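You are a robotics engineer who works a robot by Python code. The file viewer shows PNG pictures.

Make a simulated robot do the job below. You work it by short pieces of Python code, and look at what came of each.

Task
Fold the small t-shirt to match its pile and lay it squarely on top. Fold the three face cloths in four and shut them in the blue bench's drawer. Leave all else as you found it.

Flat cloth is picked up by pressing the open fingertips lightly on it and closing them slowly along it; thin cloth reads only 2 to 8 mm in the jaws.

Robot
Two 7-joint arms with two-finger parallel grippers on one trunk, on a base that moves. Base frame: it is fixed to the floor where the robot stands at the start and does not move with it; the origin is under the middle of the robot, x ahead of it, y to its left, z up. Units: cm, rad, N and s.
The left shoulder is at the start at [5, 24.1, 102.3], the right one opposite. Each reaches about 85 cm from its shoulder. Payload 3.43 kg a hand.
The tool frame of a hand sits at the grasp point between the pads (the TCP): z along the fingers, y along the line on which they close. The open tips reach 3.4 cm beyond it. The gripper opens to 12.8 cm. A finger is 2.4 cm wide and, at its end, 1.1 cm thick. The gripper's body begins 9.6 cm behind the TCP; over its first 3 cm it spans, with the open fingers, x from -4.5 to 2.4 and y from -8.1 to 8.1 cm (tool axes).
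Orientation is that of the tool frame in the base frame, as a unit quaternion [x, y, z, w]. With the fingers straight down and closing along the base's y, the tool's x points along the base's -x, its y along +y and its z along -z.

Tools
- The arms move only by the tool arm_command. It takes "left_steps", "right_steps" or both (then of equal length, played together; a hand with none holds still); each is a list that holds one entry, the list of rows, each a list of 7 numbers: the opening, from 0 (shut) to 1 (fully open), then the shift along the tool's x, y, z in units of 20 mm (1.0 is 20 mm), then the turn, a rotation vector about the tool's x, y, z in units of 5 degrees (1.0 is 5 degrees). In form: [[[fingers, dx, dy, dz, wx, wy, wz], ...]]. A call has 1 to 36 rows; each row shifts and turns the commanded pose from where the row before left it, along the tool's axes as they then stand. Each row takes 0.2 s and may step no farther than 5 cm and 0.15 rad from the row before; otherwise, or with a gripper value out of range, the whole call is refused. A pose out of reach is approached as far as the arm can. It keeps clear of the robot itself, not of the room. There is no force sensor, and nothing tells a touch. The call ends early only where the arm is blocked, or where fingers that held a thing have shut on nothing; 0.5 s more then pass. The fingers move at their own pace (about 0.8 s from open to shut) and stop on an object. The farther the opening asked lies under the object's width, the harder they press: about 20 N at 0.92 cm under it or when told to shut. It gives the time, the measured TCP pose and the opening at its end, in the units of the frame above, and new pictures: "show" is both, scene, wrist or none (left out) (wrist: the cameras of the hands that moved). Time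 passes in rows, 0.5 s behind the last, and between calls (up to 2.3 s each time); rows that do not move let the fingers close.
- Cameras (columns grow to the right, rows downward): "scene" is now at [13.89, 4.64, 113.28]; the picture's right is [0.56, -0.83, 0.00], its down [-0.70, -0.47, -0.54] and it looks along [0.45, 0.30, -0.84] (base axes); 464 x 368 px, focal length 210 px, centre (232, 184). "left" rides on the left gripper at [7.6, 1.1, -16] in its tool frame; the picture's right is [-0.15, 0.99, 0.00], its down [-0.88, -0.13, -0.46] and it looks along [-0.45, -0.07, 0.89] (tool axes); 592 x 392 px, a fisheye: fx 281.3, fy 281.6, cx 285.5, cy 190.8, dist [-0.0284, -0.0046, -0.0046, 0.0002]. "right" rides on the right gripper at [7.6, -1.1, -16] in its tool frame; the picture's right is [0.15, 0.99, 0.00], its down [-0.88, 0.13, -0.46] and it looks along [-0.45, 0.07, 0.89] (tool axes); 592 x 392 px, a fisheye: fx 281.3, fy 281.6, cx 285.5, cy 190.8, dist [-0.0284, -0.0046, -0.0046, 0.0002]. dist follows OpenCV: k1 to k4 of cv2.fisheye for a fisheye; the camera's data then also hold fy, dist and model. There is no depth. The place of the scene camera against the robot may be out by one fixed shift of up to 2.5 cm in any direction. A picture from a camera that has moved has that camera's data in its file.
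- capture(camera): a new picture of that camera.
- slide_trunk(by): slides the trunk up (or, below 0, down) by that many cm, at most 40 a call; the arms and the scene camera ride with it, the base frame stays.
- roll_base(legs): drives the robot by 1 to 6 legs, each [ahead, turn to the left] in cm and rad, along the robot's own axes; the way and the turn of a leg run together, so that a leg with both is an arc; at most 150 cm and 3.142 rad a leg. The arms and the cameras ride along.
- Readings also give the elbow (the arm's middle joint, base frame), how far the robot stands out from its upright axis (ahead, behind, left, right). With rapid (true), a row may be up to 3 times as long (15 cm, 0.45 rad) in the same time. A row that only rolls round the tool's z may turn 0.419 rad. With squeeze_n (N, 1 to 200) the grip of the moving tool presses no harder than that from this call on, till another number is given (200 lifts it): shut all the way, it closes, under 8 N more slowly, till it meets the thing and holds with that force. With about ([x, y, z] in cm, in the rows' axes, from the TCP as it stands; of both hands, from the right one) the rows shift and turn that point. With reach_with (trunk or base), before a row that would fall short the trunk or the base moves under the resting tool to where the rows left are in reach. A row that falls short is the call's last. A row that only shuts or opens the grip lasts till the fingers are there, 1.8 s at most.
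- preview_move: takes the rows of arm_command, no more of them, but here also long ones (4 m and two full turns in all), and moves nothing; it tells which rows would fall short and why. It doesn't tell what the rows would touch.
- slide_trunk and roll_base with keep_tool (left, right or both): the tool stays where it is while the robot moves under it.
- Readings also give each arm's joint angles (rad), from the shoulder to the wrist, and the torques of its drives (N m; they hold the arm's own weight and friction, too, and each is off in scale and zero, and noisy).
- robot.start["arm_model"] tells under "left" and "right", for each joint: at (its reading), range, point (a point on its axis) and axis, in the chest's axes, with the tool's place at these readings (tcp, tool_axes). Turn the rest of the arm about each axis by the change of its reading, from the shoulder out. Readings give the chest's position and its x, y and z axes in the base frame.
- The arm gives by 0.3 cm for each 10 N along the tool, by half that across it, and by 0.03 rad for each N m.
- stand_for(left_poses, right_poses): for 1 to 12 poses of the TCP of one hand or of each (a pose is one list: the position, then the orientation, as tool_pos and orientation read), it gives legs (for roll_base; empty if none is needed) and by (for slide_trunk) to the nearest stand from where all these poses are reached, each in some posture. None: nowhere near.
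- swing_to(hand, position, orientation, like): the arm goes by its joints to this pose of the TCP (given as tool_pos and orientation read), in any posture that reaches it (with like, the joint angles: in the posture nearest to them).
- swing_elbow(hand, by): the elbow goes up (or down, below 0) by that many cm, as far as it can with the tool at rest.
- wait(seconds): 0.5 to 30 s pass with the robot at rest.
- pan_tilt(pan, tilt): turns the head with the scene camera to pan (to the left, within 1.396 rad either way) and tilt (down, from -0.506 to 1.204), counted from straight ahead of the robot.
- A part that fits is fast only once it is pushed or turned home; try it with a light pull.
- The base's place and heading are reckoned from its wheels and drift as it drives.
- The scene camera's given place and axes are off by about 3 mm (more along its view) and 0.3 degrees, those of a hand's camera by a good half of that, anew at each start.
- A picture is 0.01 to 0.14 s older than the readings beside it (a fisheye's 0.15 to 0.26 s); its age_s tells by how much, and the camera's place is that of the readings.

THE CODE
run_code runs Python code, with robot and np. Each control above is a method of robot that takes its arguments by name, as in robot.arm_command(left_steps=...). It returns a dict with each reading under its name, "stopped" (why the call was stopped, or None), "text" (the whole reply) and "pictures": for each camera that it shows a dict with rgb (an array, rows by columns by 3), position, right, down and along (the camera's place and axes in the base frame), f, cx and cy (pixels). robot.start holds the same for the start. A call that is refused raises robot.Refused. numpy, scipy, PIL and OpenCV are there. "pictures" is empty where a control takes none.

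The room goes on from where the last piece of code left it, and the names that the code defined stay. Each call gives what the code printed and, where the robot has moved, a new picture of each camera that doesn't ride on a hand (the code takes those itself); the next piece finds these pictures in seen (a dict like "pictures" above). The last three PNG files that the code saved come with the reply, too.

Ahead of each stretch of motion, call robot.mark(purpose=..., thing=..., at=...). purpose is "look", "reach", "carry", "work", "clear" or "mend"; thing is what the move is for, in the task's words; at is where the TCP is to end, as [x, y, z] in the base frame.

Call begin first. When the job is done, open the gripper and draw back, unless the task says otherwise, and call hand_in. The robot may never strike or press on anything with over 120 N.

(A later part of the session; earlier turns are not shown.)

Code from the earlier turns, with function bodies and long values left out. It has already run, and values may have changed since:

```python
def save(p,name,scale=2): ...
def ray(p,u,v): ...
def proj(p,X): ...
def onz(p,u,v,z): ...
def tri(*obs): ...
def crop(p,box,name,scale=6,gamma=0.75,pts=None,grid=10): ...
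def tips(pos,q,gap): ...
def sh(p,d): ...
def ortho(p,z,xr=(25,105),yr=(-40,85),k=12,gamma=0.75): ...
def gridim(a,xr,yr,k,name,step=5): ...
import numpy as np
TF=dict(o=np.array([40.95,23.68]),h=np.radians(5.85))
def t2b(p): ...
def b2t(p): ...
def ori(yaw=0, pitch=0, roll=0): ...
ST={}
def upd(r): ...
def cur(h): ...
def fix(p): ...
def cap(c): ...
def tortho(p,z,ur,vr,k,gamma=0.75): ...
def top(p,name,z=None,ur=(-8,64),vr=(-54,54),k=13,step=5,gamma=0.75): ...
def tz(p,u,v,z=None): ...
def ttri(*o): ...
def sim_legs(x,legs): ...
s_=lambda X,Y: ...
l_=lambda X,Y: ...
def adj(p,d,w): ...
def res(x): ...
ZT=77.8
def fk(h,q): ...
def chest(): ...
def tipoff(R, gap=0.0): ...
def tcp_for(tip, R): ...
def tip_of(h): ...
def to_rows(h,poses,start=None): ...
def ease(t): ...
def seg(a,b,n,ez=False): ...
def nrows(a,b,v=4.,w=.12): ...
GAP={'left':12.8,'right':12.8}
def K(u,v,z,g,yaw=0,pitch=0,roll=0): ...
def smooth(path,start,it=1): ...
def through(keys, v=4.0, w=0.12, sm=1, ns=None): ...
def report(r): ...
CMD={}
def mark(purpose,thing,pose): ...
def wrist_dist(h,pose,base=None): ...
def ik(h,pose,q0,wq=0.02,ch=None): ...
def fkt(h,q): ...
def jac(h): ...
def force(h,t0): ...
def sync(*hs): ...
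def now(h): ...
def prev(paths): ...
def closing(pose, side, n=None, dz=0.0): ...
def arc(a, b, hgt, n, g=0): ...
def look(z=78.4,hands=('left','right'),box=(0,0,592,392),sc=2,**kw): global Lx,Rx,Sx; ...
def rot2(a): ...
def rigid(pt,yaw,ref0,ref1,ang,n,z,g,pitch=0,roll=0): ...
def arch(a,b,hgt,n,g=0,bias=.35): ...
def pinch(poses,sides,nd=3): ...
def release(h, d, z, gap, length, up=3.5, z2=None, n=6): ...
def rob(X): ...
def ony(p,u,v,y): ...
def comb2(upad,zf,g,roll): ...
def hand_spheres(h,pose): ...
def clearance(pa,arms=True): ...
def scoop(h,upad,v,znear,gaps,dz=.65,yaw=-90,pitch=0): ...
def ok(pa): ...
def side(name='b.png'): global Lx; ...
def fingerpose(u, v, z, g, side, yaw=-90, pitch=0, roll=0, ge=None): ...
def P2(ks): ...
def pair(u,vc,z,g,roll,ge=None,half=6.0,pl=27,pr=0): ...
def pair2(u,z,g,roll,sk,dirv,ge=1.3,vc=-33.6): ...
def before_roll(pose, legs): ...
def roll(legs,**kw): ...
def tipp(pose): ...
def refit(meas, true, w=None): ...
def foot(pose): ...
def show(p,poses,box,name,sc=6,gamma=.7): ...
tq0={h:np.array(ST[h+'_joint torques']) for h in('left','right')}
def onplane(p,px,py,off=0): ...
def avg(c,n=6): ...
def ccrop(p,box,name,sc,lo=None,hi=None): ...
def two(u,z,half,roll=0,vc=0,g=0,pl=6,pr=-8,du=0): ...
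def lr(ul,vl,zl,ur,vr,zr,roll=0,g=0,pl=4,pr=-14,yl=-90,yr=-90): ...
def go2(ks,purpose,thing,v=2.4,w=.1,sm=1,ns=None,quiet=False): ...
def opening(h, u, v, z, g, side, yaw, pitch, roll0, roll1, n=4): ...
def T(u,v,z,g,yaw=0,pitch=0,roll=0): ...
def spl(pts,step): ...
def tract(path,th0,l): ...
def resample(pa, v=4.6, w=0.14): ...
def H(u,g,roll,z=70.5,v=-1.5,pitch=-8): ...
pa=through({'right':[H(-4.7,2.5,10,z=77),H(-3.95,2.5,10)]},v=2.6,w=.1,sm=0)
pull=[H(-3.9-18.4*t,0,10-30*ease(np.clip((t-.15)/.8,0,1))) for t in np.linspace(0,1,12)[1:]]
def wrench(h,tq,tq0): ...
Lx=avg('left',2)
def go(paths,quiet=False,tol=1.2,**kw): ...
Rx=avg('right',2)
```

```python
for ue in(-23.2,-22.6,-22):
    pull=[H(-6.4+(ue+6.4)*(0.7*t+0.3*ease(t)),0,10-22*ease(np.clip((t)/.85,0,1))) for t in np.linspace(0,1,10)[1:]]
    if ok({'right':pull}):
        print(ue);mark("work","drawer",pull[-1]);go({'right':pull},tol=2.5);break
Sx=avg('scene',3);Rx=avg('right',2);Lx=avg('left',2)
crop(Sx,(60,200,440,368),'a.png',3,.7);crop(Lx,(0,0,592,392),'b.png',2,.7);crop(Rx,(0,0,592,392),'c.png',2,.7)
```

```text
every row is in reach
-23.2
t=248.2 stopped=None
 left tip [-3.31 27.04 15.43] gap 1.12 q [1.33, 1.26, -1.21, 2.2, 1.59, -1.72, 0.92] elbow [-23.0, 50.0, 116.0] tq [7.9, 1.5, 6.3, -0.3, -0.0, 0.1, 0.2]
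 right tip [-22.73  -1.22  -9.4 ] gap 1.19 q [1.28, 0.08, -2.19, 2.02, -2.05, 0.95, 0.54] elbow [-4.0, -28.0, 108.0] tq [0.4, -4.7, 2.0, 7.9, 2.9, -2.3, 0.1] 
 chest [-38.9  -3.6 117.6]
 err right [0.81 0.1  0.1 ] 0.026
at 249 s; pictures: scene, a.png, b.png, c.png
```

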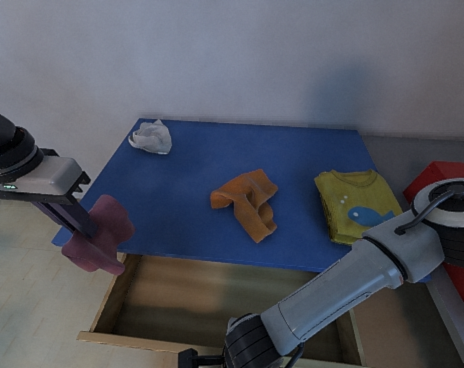

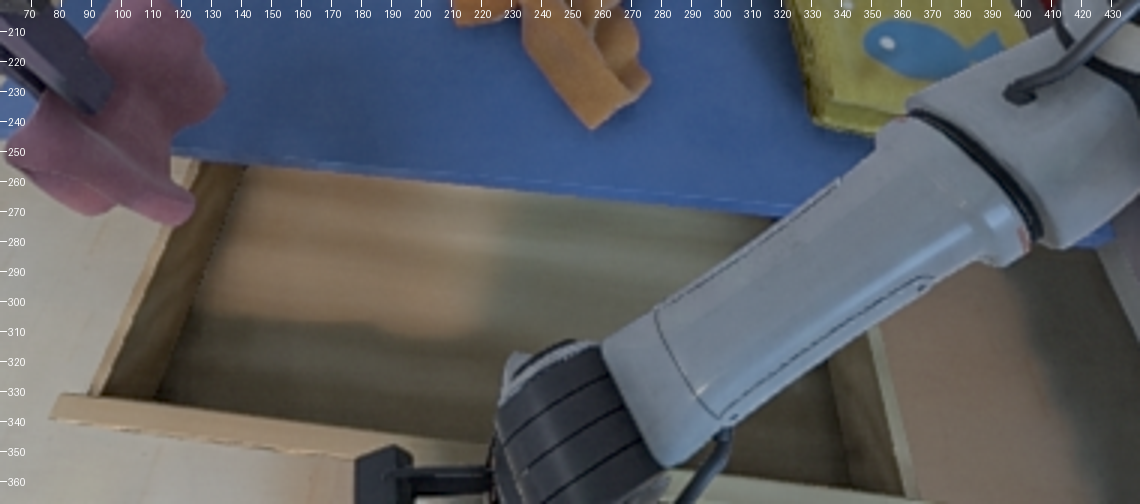

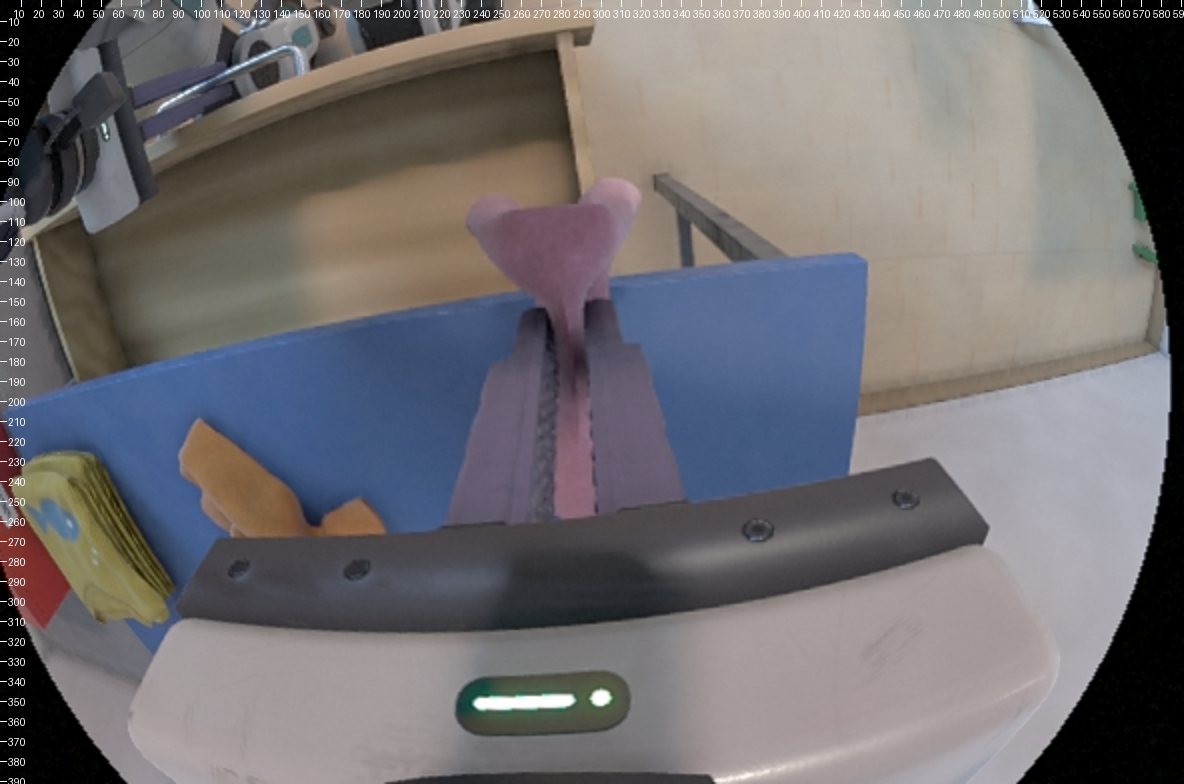

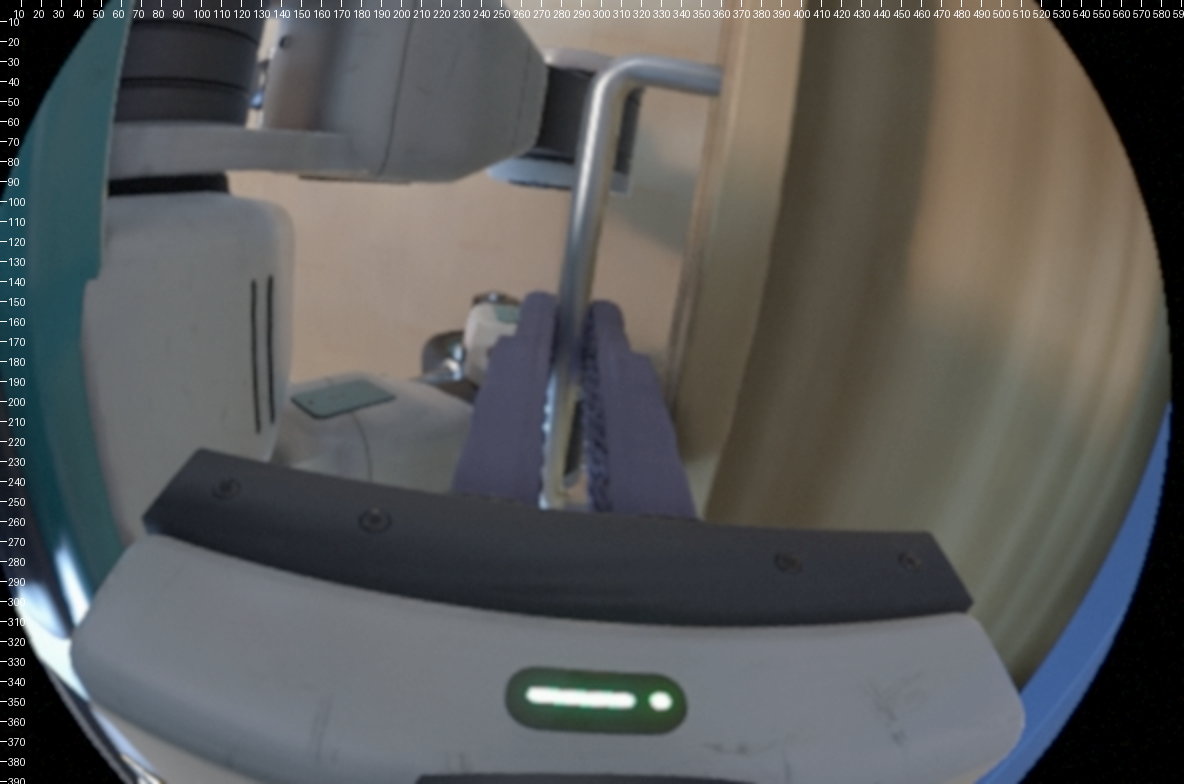

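```python
print('front panel outer-left top corner',ttri((Sx,77,338.5),(Lx,296,11.5)),ttri((Sx,81,330.5),(Lx,295,22)))
print('left wall inner top',ttri((Sx,93.5,331),(Lx,278.5,24)))
print('right wall inner top at front',ttri((Sx,360,365),(Lx,17,119)))
for z in(65,66,67,68):
    print(z,'L junction scene',tz(Sx,141,256,z)[:2],tz(Sx,112,331,z)[:2],'R junction scene',tz(Sx,335,318,z)[:2],tz(Sx,343,357,z)[:2],'left cam',tz(Lx,45,116,z)[:2],tz(Lx,63,182,z)[:2])
for z in(73,74,75):print(z,tz(Sx,104,252+48,z)[:2],tz(Lx,283,60,z)[:2],tz(Sx,349,312,z)[:2],tz(Lx,27,160,z)[:2],'panel inner',tz(Rx,383,140,z)[:2],tz(Lx,150,55,z)[:2])
ccrop(Sx,(70,240,160,345),'a.png',9);ccrop(Lx,(0,90,100,210),'b.png',8)
```

```text
front panel outer-left top corner (array([-18.03,  30.8 ,  73.91]), [0.66, 0.66]) (array([-16.56,  30.43,  74.46]), [0.75, 0.75])
left wall inner top (array([-16.5 ,  28.19,  73.72]), [0.56, 0.56])
right wall inner top at front (array([-16.86, -26.93,  75.26]), [0.16, 0.16])
65 L junction scene [ 3.32 28.77] [-16.07  28.58] R junction scene [ -7.49 -27.87] [-15.37 -28.02] left cam [-14.65 -28.25] [  2.58 -29.47]
66 L junction scene [ 2.96 28.29] [-16.13  28.1 ] R junction scene [ -7.69 -27.47] [-15.44 -27.62] left cam [-14.57 -27.06] [  2.3  -28.25]
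67 L junction scene [ 2.6  27.81] [-16.2   27.63] R junction scene [ -7.88 -27.07] [-15.51 -27.21] left cam [-14.49 -25.88] [  2.02 -27.04]
68 L junction scene [ 2.23 27.32] [-16.26  27.15] R junction scene [ -8.08 -26.67] [-15.59 -26.81] left cam [-14.42 -24.69] [  1.73 -25.82]
73 [-10.91  29.57] [-10.79  27.84] [ -7.51 -28.15] [ -7.14 -30.96] panel inner [-16.91   2.27] [-16.19   8.71]
74 [-11.07  29.01] [-10.8   27.85] [ -7.73 -27.69] [ -7.23 -29.46] panel inner [-17.11   2.36] [-16.06   9.21]
75 [-11.23  28.44] [-10.8   27.86] [ -7.96 -27.23] [ -7.33 -27.96] panel inner [-17.32   2.44] [-15.92   9.7 ]
at 249 s; pictures: a.png, b.png
```

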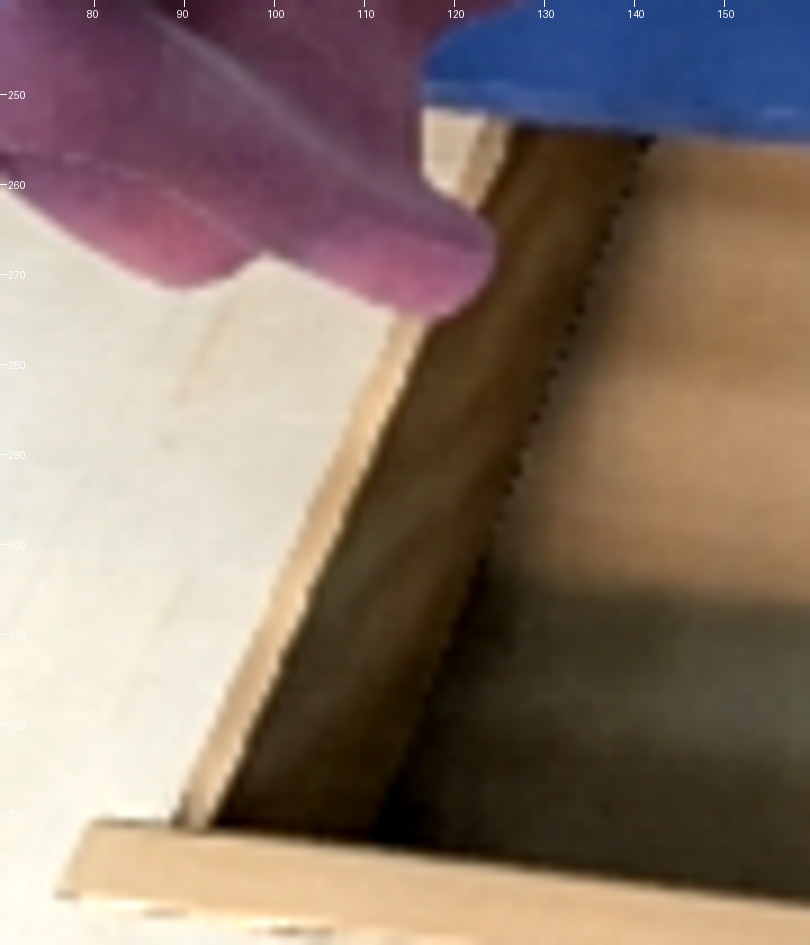

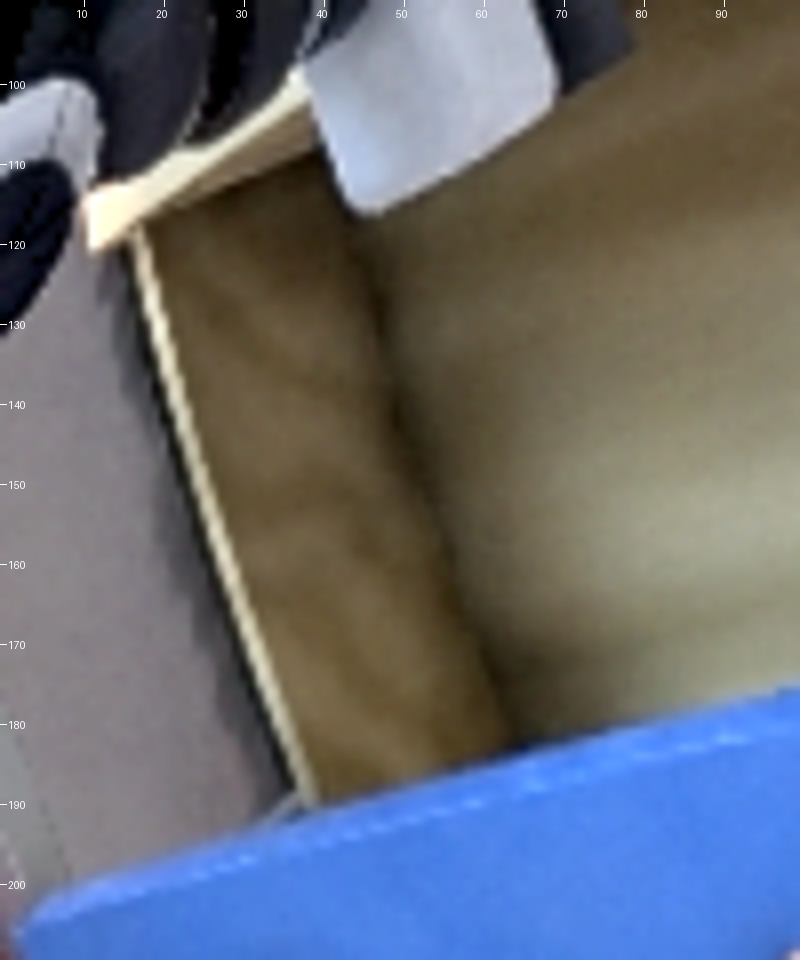

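```python
ZD=66.4-ZT   # drawer floor in K() heights
r=[H(-22.6,1.3,-12),H(-22.7,2.1,-12),H(-22.7,2.1,-12,z=73.5),H(-22.3,2.1,-13,z=78.5)]
pa={'right':r}
if ok(pa):
    mark("clear","drawer",r[-1]);go(pa,True)
    l=[K(-5,24,15.5,0,0,0,-4),K(-8.5,8,13,0,0,0,-22),K(-9.1,-9,7,0,0,0,-38),K(-9.1,-18,ZD+11.5,0,0,0,-42)]
    r=[K(-12,-8,9,2.6,-90,-12,-4),K(4,-12,12,3.2,-92,-16,0),K(12,-12,11,3.6,-100,-18),K(12,-12,11,3.6,-100,-18)]
    pa=through({'left':l,'right':r},v=4,w=.12)
    print(len(pa['left']),clearance(pa).round(0),ok(pa))
```

```text
right hand would fall short: row 4 (row 4: the arm would meet the robot's body; short by 3.0 cm and 0.0 rad; the last pose is in reach with the trunk moved by 5.0 cm; with reach_with the robot looks for a place from which the rows are in reach)
at 249 s; pictures: scene
```

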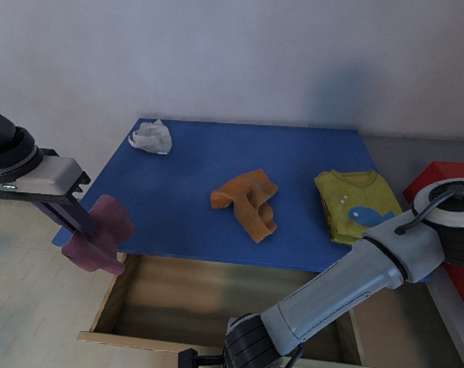

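```python
def finger_panel(pose):
    # least distance of the far finger's outer side to the front panel's top edge (u=-18.7..-16.9, z=75)
    p,R,g=pose;o=[]
    for s,t in((3.4,1.1),(1,1.2),(0.5,1.6),(-2,1.7),(-5,1.8),(-9,1.9)):
        for x in(-1.2,1.2):o.append(b2t(p+R.apply([x,g/2+t,s])))
    o=np.array(o);P_=np.concatenate([o[i::2][:-1,None]*(1-np.linspace(0,1,8)[None,:,None])+o[i::2][1:,None]*np.linspace(0,1,8)[None,:,None] for i in(0,1)]).reshape(-1,3)
    du=np.maximum(np.maximum(-18.7-P_[:,0],P_[:,0]+16.9),0);dz=np.maximum(P_[:,2]-75.1,0)
    return round(float(np.hypot(du,dz).min()),2)
r=[H(-22.6,1.3,-12),H(-22.7,2.1,-12),H(-22.6,2.1,-15,z=73.2,v=-2,pitch=-10),H(-22.0,1.8,-21,z=76,v=-3,pitch=-13),H(-20.6,1.8,-24,z=79,v=-4.5,pitch=-15),H(-17.5,2,-20,z=82,v=-6,pitch=-15)]
print([finger_panel(x) for x in r],finger_panel((*cur('right'),1.19)),ok({'right':r}))
```

```text
every row is in reach
[0.45, 0.15, 0.56, 0.92, 1.4, 4.02] 0.41 True
at 249 s; pictures: scene
```

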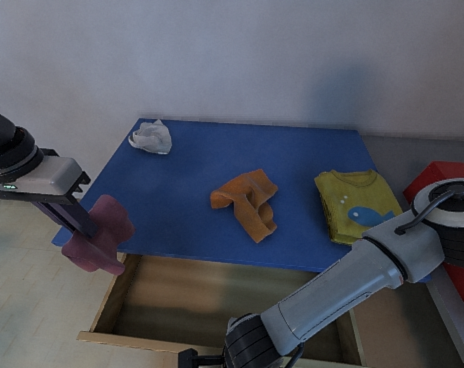

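```python
r=[H(-22.6,1.5,-11),H(-22.65,1.9,-11),H(-22.6,1.9,-14.5,z=73.2,v=-2,pitch=-10),H(-22.0,1.8,-21,z=76,v=-3,pitch=-13),H(-20.6,1.8,-24,z=79,v=-4.5,pitch=-15),H(-17.5,2,-20,z=82,v=-6,pitch=-15)]
save=dict(CMD);CMD['right']=r[-1]
l2=[K(-5,23,15.5,0,0,0,-4),K(-8,10,13,0,0,0,-20),K(-9.1,-8,7,0,0,0,-38),K(-9.1,-17.5,ZD+12,0,0,0,-42)]
r2=[K(-6,-9,8,2.6,-90,-15,-10),K(7,-12,11,3.2,-95,-17,0),K(12,-12,11,3.6,-100,-18),K(12,-12,11,3.6,-100,-18)]
pb=through({'left':l2,'right':r2},v=4,w=.12);CMD.update(save)
pa={'left':[now('left')]*len(r)+pb['left'],'right':r+pb['right']}
print(len(pa['left']),clearance(pa).round(0))
if ok(pa) and clearance(pa).min()>3:
    mark("clear","drawer",r[-1]);go({'right':r},True)
    mark("carry","pink face cloth",pb['left'][-1]);go(pb)
    Sx=avg('scene',3);Rx=avg('right',2);Lx=avg('left',2)
    crop(Sx,(160,200,440,368),'a.png',4,.7);crop(Lx,(0,0,592,392),'b.png',2,.7);crop(Rx,(0,0,592,392),'c.png',2,.7)
```

```text
22 [24. 24. 23. 22. 21. 21. 20. 20. 20. 19. 18. 18. 18. 17. 17. 16. 14. 13.
 12. 11. 10. 10.]
every row is in reach
t=249.9 stopped=stopped in row 5 (right hand): the arm was blocked; the commanded pose is now the measured one
 left tip [-3.37 27.04 15.46] gap 1.12 q [1.33, 1.26, -1.21, 2.2, 1.59, -1.72, 0.92] elbow [-23.0, 50.0, 116.0] tq [8.0, 0.9, 6.1, -0.3, 0.0, 0.1, 0.2]
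 right tip [-22.86  -1.5   -8.02] gap 1.95 q [1.31, 0.13, -2.17, 2.05, -2.0, 0.92, 0.49] elbow [-4.0, -30.0, 108.0] tq [8.0, -0.8, 5.0, 3.1, 0.7, -0.7, -0.1] 
 chest [-38.9  -3.6 117.6]
 err right [-5.51  3.66 -9.96] 0.156
!!! stopped in row 5 (right hand): the arm was blocked; the commanded pose is now the measured one _joint angles: [1.309, 0.134, -2.166, 2.049, -2.0, 0.916, 0.494]
right_joint torques: [8.03, -0.81, 5.0, 3.08, 0.66, -0.74, -0.07]
right_elbow: [39.5, -5.6, 108.5]
right joints allow a turn about the tool's z of: [3.316, -0.524]
trunk travel left (down, up): [-34.7, 5.4]
robot x, y, heading: [2.15, 16.86, 0.118]
stands out: [42.0, 28.0, 60.0, 34.0]
chest position: [1.97, 16.69, 117.63]
chest axes: [[0.9929, 0.1192, -0.0002], [-0.1192, 0.9929, 0.0], [0.0002, 0.0001, 1.0]]
head pan, tilt: [0.101, 0.85]
stopped in row 5 (right hand): the arm was blocked; the commanded pose is now the measured one
Traceback (most recent call last):
  File "code111", line 9, in <module>
    mark("clear","drawer",r[-1]);go({'right':r},True)
                                 ~~^^^^^^^^^^^^^^^^^^
  File "code106", line 16, in go
    raise RuntimeError('move did not finish')
RuntimeError: move did not finish
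at 250 s; pictures: scene
```

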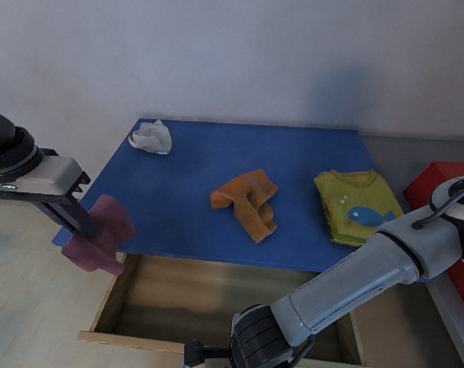

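```python
Sx=avg('scene',3);Rx=avg('right',2);Lx=avg('left',3)
ccrop(Lx,(20,0,200,130),'b.png',7);crop(Rx,(0,0,592,392),'c.png',2,.7)
print(wrench('right',ST['right_joint torques'],[9.8,-0.5,5.5,0,0,0,0]),finger_panel((*cur('right'),1.95)))
p,R=cur('right');print(b2t(p+1.3*R.apply([0,0,1])),(ori(-90).inv()*R).as_rotvec(degrees=True))
```

```text
[-4.8 -2.6  4.3] 0.2
[-22.39533935  -1.84139633  71.9704106 ] [12.95948207  9.39787243  1.12183249]
at 250 s; pictures: b.png, c.png
```

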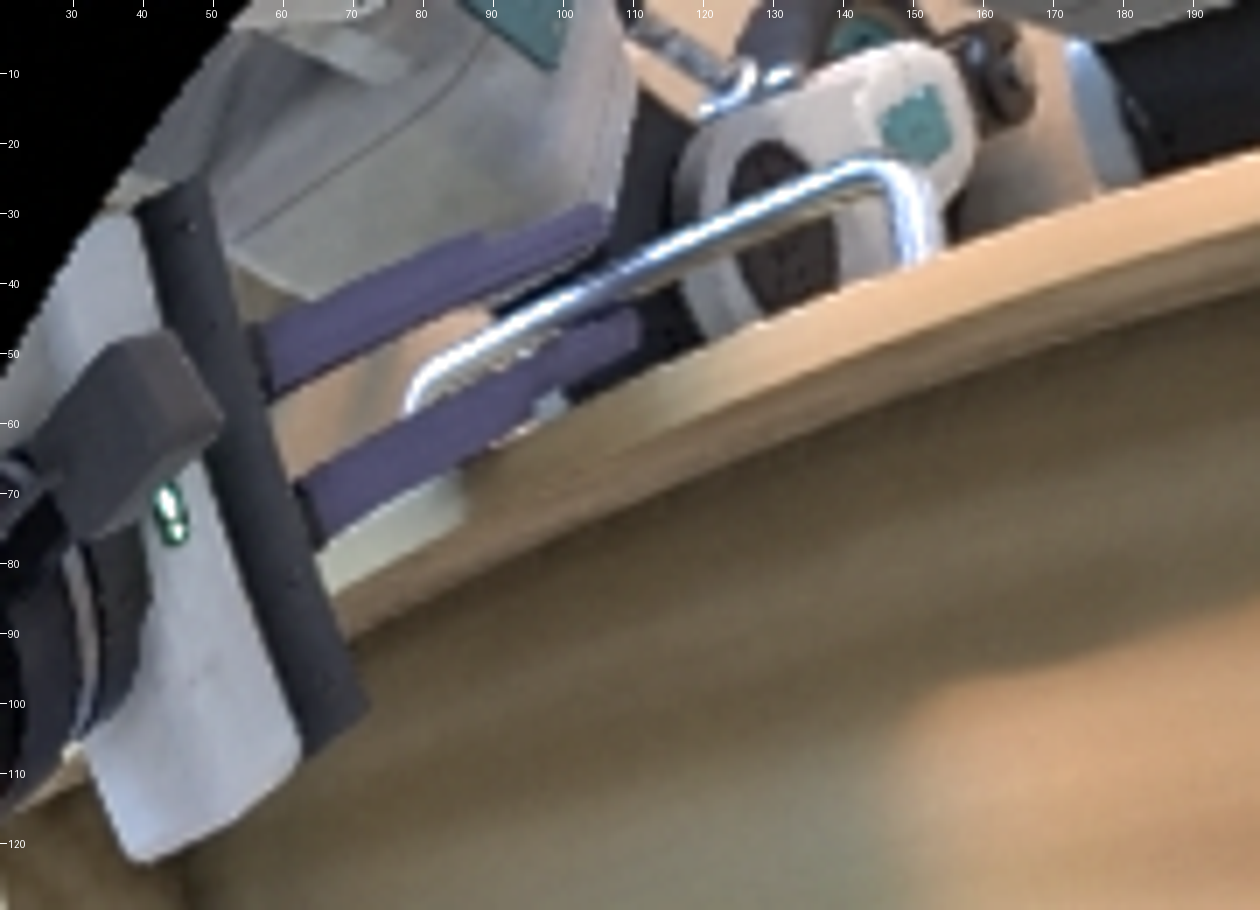

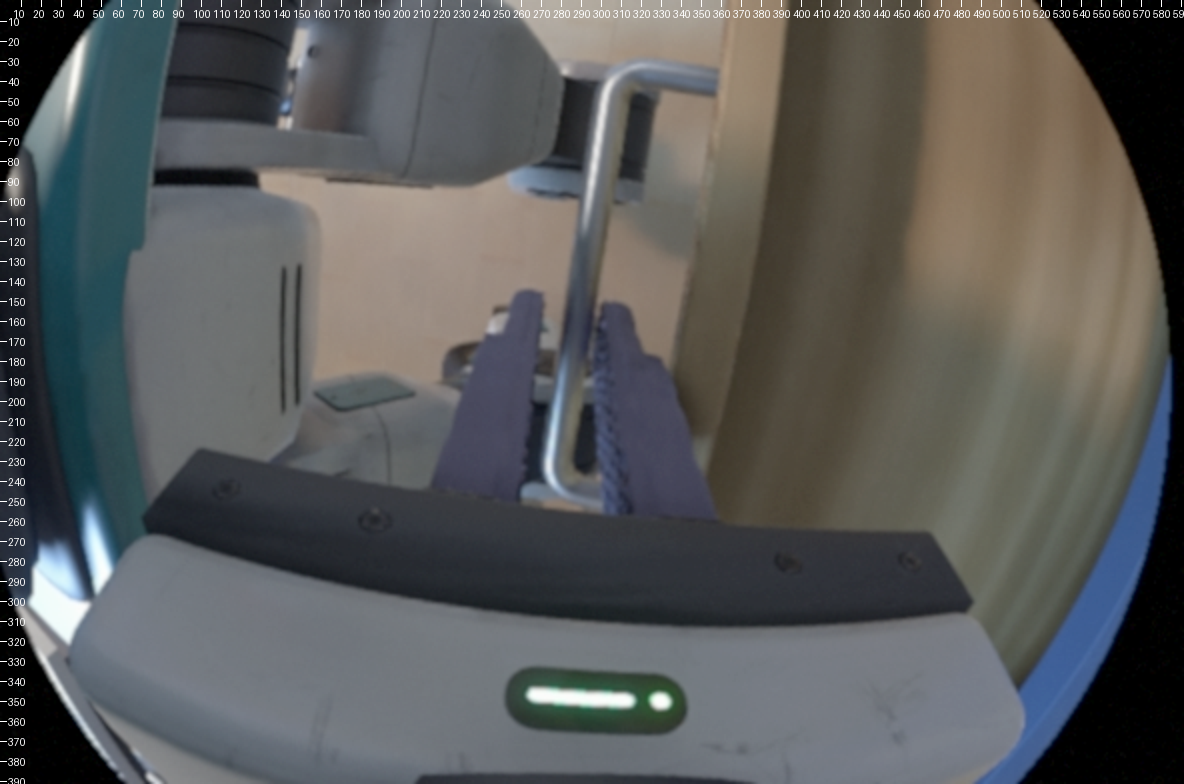

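```python
def tool_pt(p,h,px,py,x=1.2):
    P_,R=cur(h);o=np.array(p['position']);r=onz(p,px,py,0)-o
    o=R.inv().apply(o-P_);r=R.inv().apply(r);return (o+r*(x-o[0])/r[0]).round(2)
for q in[(301,151),(314,154),(321,175),(329,179),(340,205),(348,230),(357,256),(304,200),(310,250)]:print(q,tool_pt(Rx,'right',*q))
for z in(74.5,75.2):print(z,'panel outer edge',tz(Rx,339,190,z),tz(Rx,348,100,z),'inner',tz(Rx,375,150,z))
print('bar',tz(Rx,292,140,70.5),tz(Rx,300,70,70.5))
ccrop(Rx,(240,120,400,270),'c.png',7)
```

```text
(301, 151) [1.2  0.99 3.2 ]
(314, 154) [1.2  1.93 2.96]
(321, 175) [ 1.2   2.01 -0.74]
(329, 179) [ 1.2   2.44 -1.16]
(340, 205) [ 1.2   2.58 -4.18]
(348, 230) [ 1.2   2.58 -6.32]
(357, 256) [ 1.2   2.61 -8.05]
(304, 200) [ 1.2   0.78 -4.14]
(310, 250) [ 1.2   0.79 -7.94]
74.5 panel outer edge [-18.74  -1.46  74.5 ] [-19.14   3.61  74.5 ] inner [-17.19   1.19  74.5 ]
75.2 panel outer edge [-18.76  -1.27  75.2 ] [-19.15   3.58  75.2 ] inner [-17.29   1.26  75.2 ]
bar [-22.51   0.38  70.5 ] [-22.69   5.41  70.5 ]
at 250 s; pictures: c.png
```

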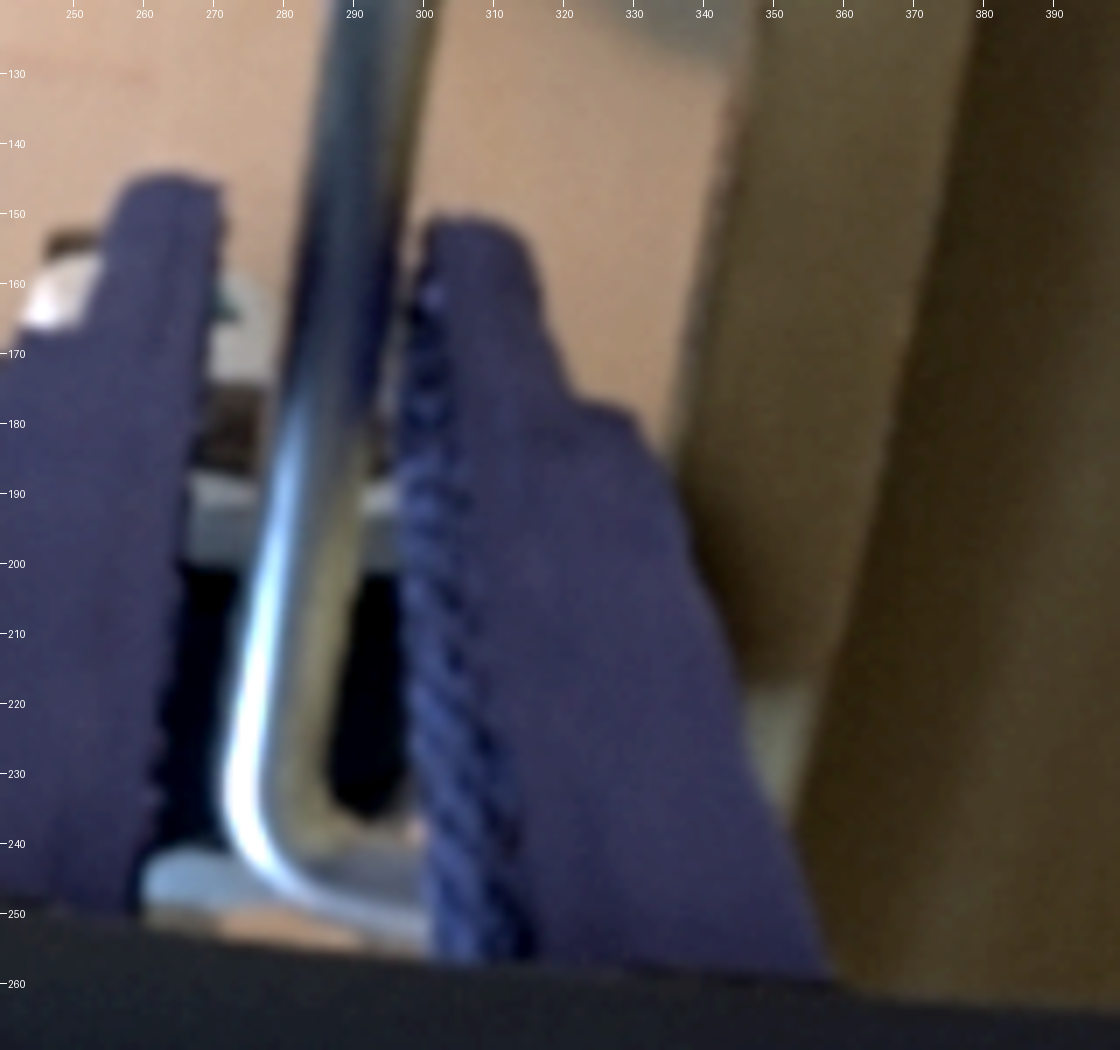

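```python
def finger_panel(pose):
    p,R,g=pose;o=[]
    for s,t in((3.4,1.05),(-0.8,1.05),(-1.1,1.5),(-3,1.65),(-5,1.65),(-9,1.65)):
        for x in(-1.2,1.2):o.append(b2t(p+R.apply([x,g/2+t,s])))
    o=np.array(o);P_=np.concatenate([o[i::2][:-1,None]*(1-np.linspace(0,1,12)[None,:,None])+o[i::2][1:,None]*np.linspace(0,1,12)[None,:,None] for i in(0,1)]).reshape(-1,3)
    du=np.maximum(-18.95-P_[:,0],P_[:,0]+17.1);dz=P_[:,2]-75.3
    return round(float(np.where((du<0)&(dz<0),np.maximum(du,dz),np.hypot(np.maximum(du,0),np.maximum(dz,0))).min()),2)
r=[H(-22.7,1.7,-11,z=72.8,v=-1.9,pitch=-9.5),H(-22.85,1.6,-11.5,z=74.3,v=-2.3,pitch=-11),H(-22.9,1.3,-16,z=76,v=-3,pitch=-13),H(-22.3,1.3,-22,z=78,v=-4,pitch=-15),H(-20.8,1.3,-24,z=80.3,v=-5,pitch=-15),H(-17.5,1.6,-20,z=82.5,v=-6,pitch=-15)]
print([finger_panel(x) for x in r],finger_panel((*cur('right'),1.95)),ok({'right':r}))
```

```text
every row is in reach
[0.77, 1.37, 2.29, 2.42, 2.5, 4.4] 0.02 True
at 250 s; pictures: scene
```

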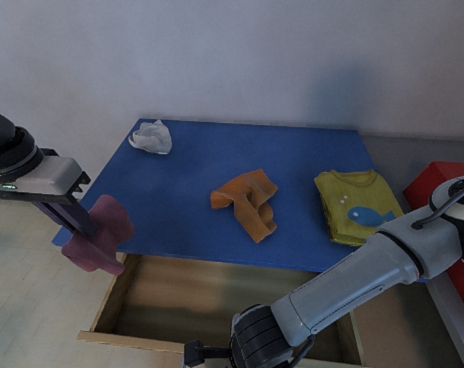

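```python
mark("clear","drawer",r[-1]);go({'right':r})
l2=[K(-5,23,15.5,0,0,0,-4),K(-8,10,13,0,0,0,-20),K(-9.1,-8,7,0,0,0,-38),K(-9.1,-17.5,ZD+12,0,0,0,-42)]
r2=[K(-6,-9,8,2.6,-90,-15,-10),K(7,-12,11,3.2,-95,-17,0),K(12,-12,11,3.6,-100,-18),K(12,-12,11,3.6,-100,-18)]
sync('left')
pb=through({'left':l2,'right':r2},v=4,w=.12)
if ok(pb) and clearance(pb).min()>3:
    mark("carry","pink face cloth",pb['left'][-1]);go(pb)
    Sx=avg('scene',3);Rx=avg('right',2);Lx=avg('left',2)
    crop(Sx,(160,200,440,368),'a.png',4,.7);crop(Lx,(0,0,592,392),'b.png',2,.7);crop(Rx,(0,0,592,392),'c.png',2,.7)
```

```text
t=251.8 stopped=None
 left tip [-3.38 27.06 15.46] gap 1.12 q [1.33, 1.26, -1.2, 2.2, 1.59, -1.72, 0.92] elbow [-23.0, 50.0, 116.0] tq [8.7, 0.9, 6.1, -0.6, 0.1, 0.1, 0.1]
 right tip [-18.27  -5.44   2.6 ] gap 1.65 q [1.56, 0.47, -2.02, 2.18, -1.5, 0.9, 0.07] elbow [-5.0, -40.0, 116.0] tq [9.6, 0.0, 5.7, 0.9, 0.2, -0.3, 0.0] 
 chest [-38.9  -3.6 117.6]
 err right [-0.06  0.01  0.06] 0.008
every row is in reach
t=256.3 stopped=None
 left tip [ -9.1  -17.51   0.48] gap 1.09 q [0.81, 0.39, -1.47, 1.96, 0.9, -0.92, 1.5] elbow [-12.0, 30.0, 97.0] tq [9.2, -2.3, 6.2, 3.8, 0.0, 1.1, 0.1]
 right tip [ 11.97 -11.93  10.92] gap 3.52 q [1.72, 0.6, -1.86, 1.61, -1.31, 1.08, -0.47] elbow [-7.0, -43.0, 121.0] tq [13.7, 0.8, 7.4, -0.9, 0.1, -0.5, -0.1] 
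 chest [-38.9  -3.6 117.6]
 err left [-0.   -0.01 -0.12] 0.006
 err right [-0.02  0.06 -0.08] 0.004
at 259 s; pictures: scene, a.png, b.png, c.png
```

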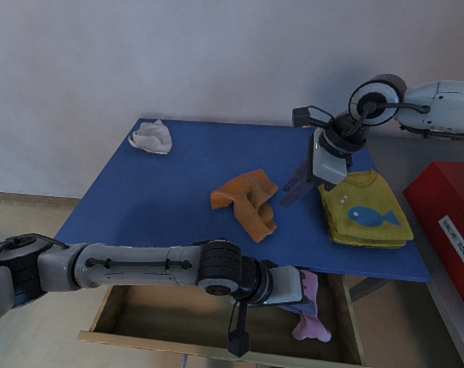

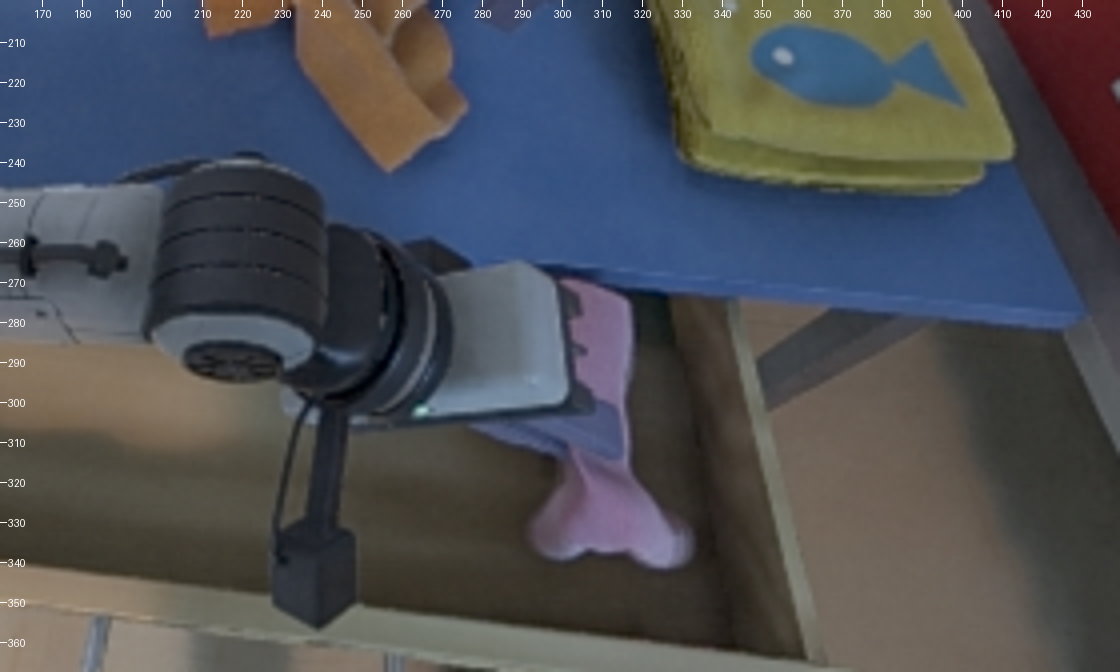

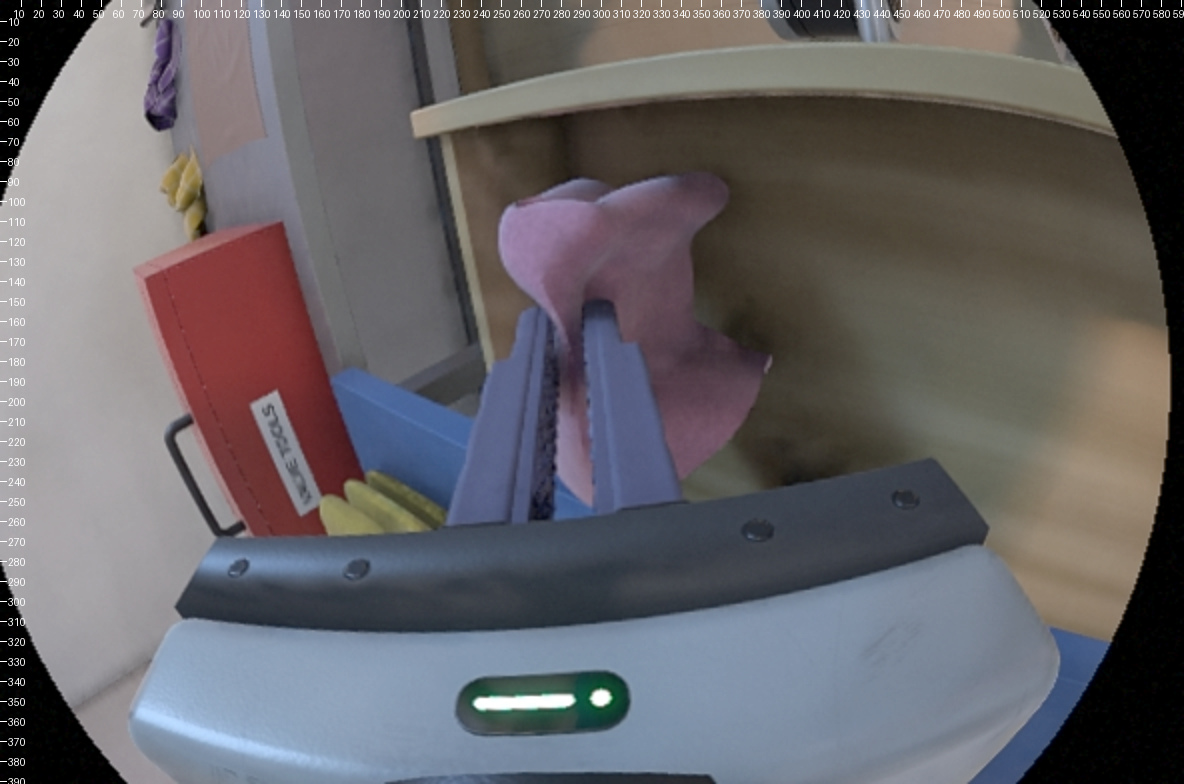

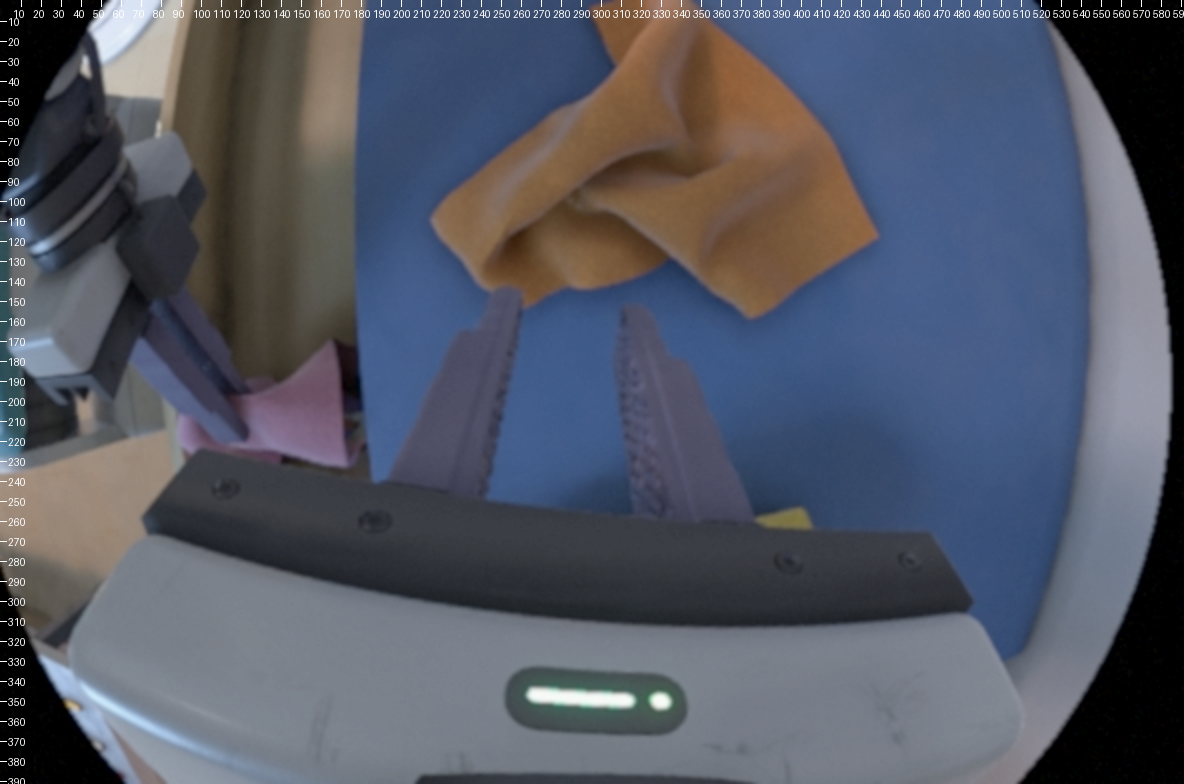

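```python
print('lead tube end',ttri((Sx,295,334),(Lx,353,96)))
print('trail tube end',ttri((Sx,327,337),(Lx,292,96)))
ccrop(Rx,(70,140,200,250),'c.png',8);ccrop(Lx,(230,70,410,260),'b.png',5)
for z in(68,70,72,74):print(z,tz(Lx,384,181,z),tz(Rx,178,172,z),tz(Rx,167,170,z),tz(Rx,176,232,z))
```

```text
lead tube end (array([-12.76, -15.92,  70.38]), [0.02, 0.02])
trail tube end (array([-12.61, -23.13,  70.27]), [0.06, 0.06])
68 [ -3.81 -14.14  68.  ] [ -3.9 -13.8  68. ] [ -5.78 -13.38  68.  ] [ -5.32 -23.48  68.  ]
70 [ -4.89 -13.27  70.  ] [ -3.18 -13.65  70.  ] [ -4.96 -13.25  70.  ] [ -4.53 -22.86  70.  ]
72 [ -5.97 -12.4   72.  ] [ -2.46 -13.5   72.  ] [ -4.15 -13.11  72.  ] [ -3.74 -22.24  72.  ]
74 [ -7.05 -11.53  74.  ] [ -1.73 -13.34  74.  ] [ -3.34 -12.98  74.  ] [ -2.95 -21.63  74.  ]
at 259 s; pictures: c.png, b.png
```

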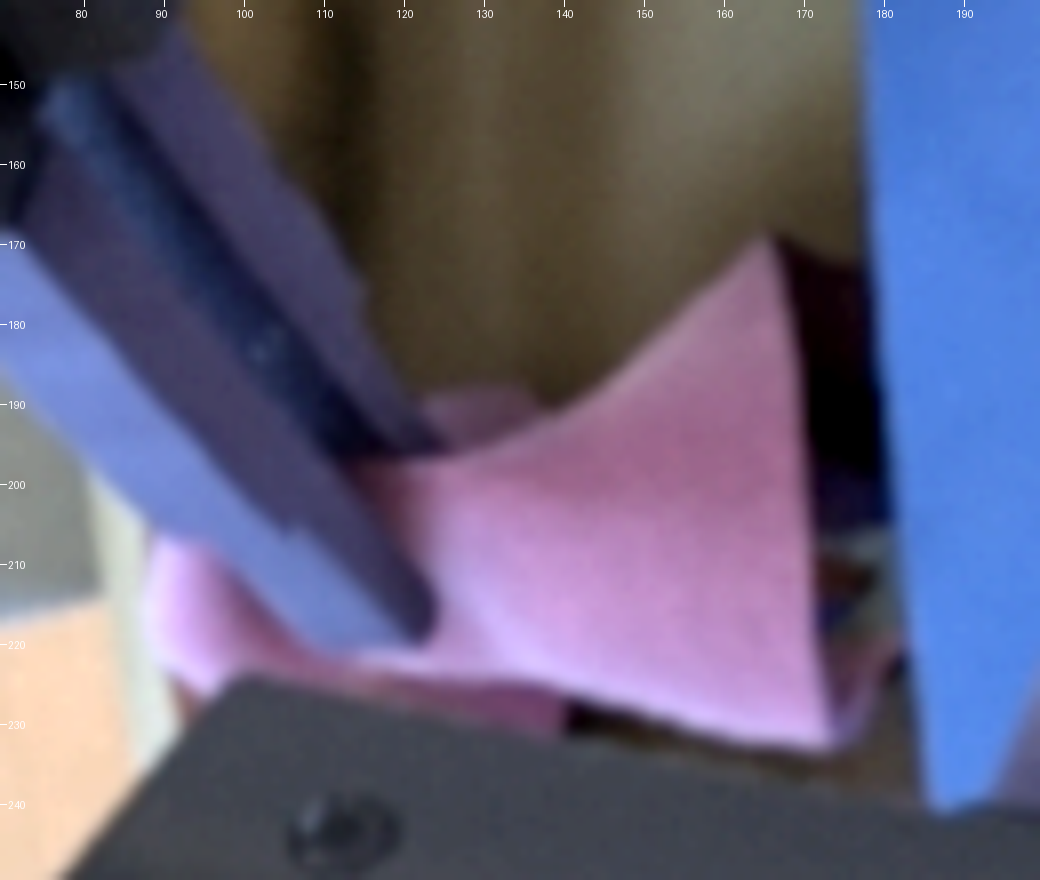

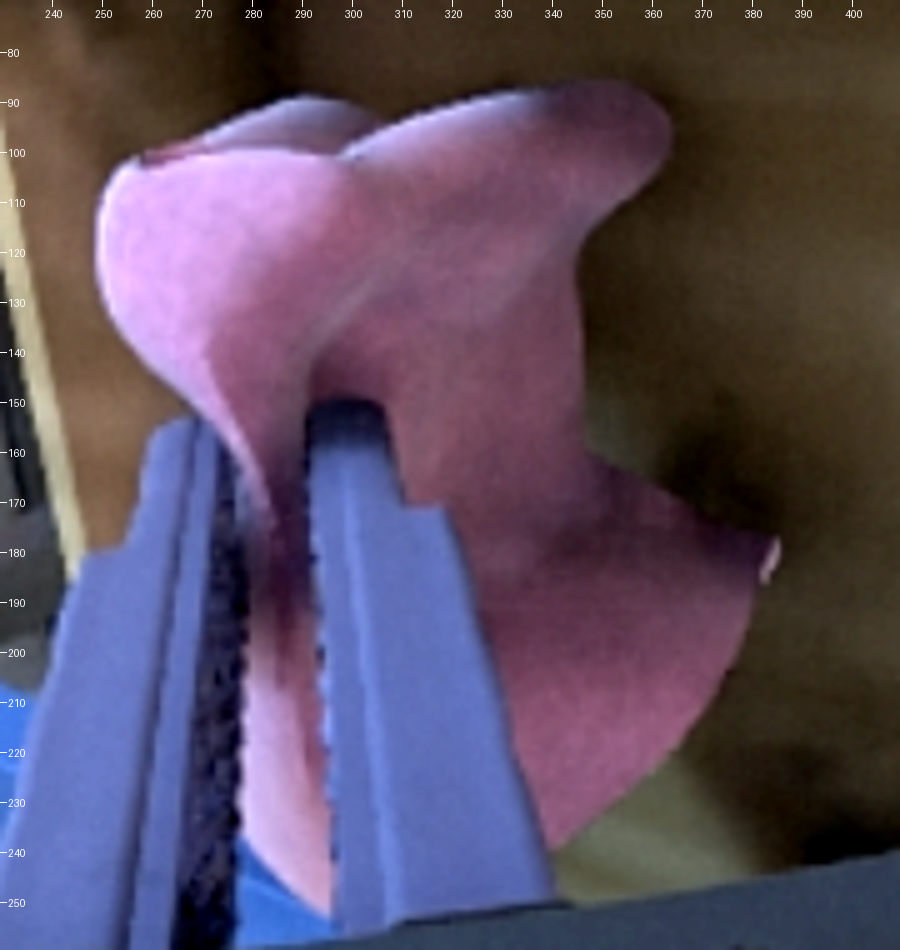

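```python
def D(v,z,roll,g=0,u=-9.3,yaw=0,pitch=0): return K(u,v,ZD+z,g,yaw,pitch,roll)
def body_low(pose):
    p,R,g=pose;c=np.array([b2t(p+R.apply([x,y,z])) for x in(-4.5,2.4) for y in(-8.1,8.1) for z in(-9.6,-12.6)]);return c[c[:,2].argmin()].round(1)
l=[D(-19.8,11.2,-44),D(-17.5,9.3,-46),D(-13.5,7,-47),D(-9.5,4.6,-48),D(-7,2.9,-48)]
pa=through({'left':l},v=2.0,w=.1)
print(len(pa['left']),body_low(l[-1]))
if ok(pa):
    mark("carry","pink face cloth",l[-1]);go(pa)
    Sx=avg('scene',3);Rx=avg('right',2);Lx=avg('left',2)
    ccrop(Sx,(200,250,380,368),'a.png',6);ccrop(Lx,(170,50,430,260),'b.png',4);ccrop(Rx,(70,90,200,250),'c.png',6)
```

```text
12 [-4.8  8.1 72. ]
every row is in reach
t=262.2 stopped=None
 left tip [-9.34 -7.05 -8.52] gap 1.09 q [0.72, 0.72, -1.62, 1.86, 1.2, -0.44, 0.98] elbow [-18.0, 39.0, 99.0] tq [7.8, 0.3, 5.3, 4.1, 0.2, 0.8, 0.1]
 right tip [ 11.96 -11.95  10.92] gap 3.52 q [1.72, 0.6, -1.86, 1.61, -1.31, 1.07, -0.47] elbow [-7.0, -43.0, 121.0] tq [13.1, -0.1, 7.6, -1.1, 0.2, -0.3, 0.0] 
 chest [-38.9  -3.6 117.6]
 err left [-0.03 -0.06 -0.02] 0.003
at 262 s; pictures: scene, a.png, b.png, c.png
```

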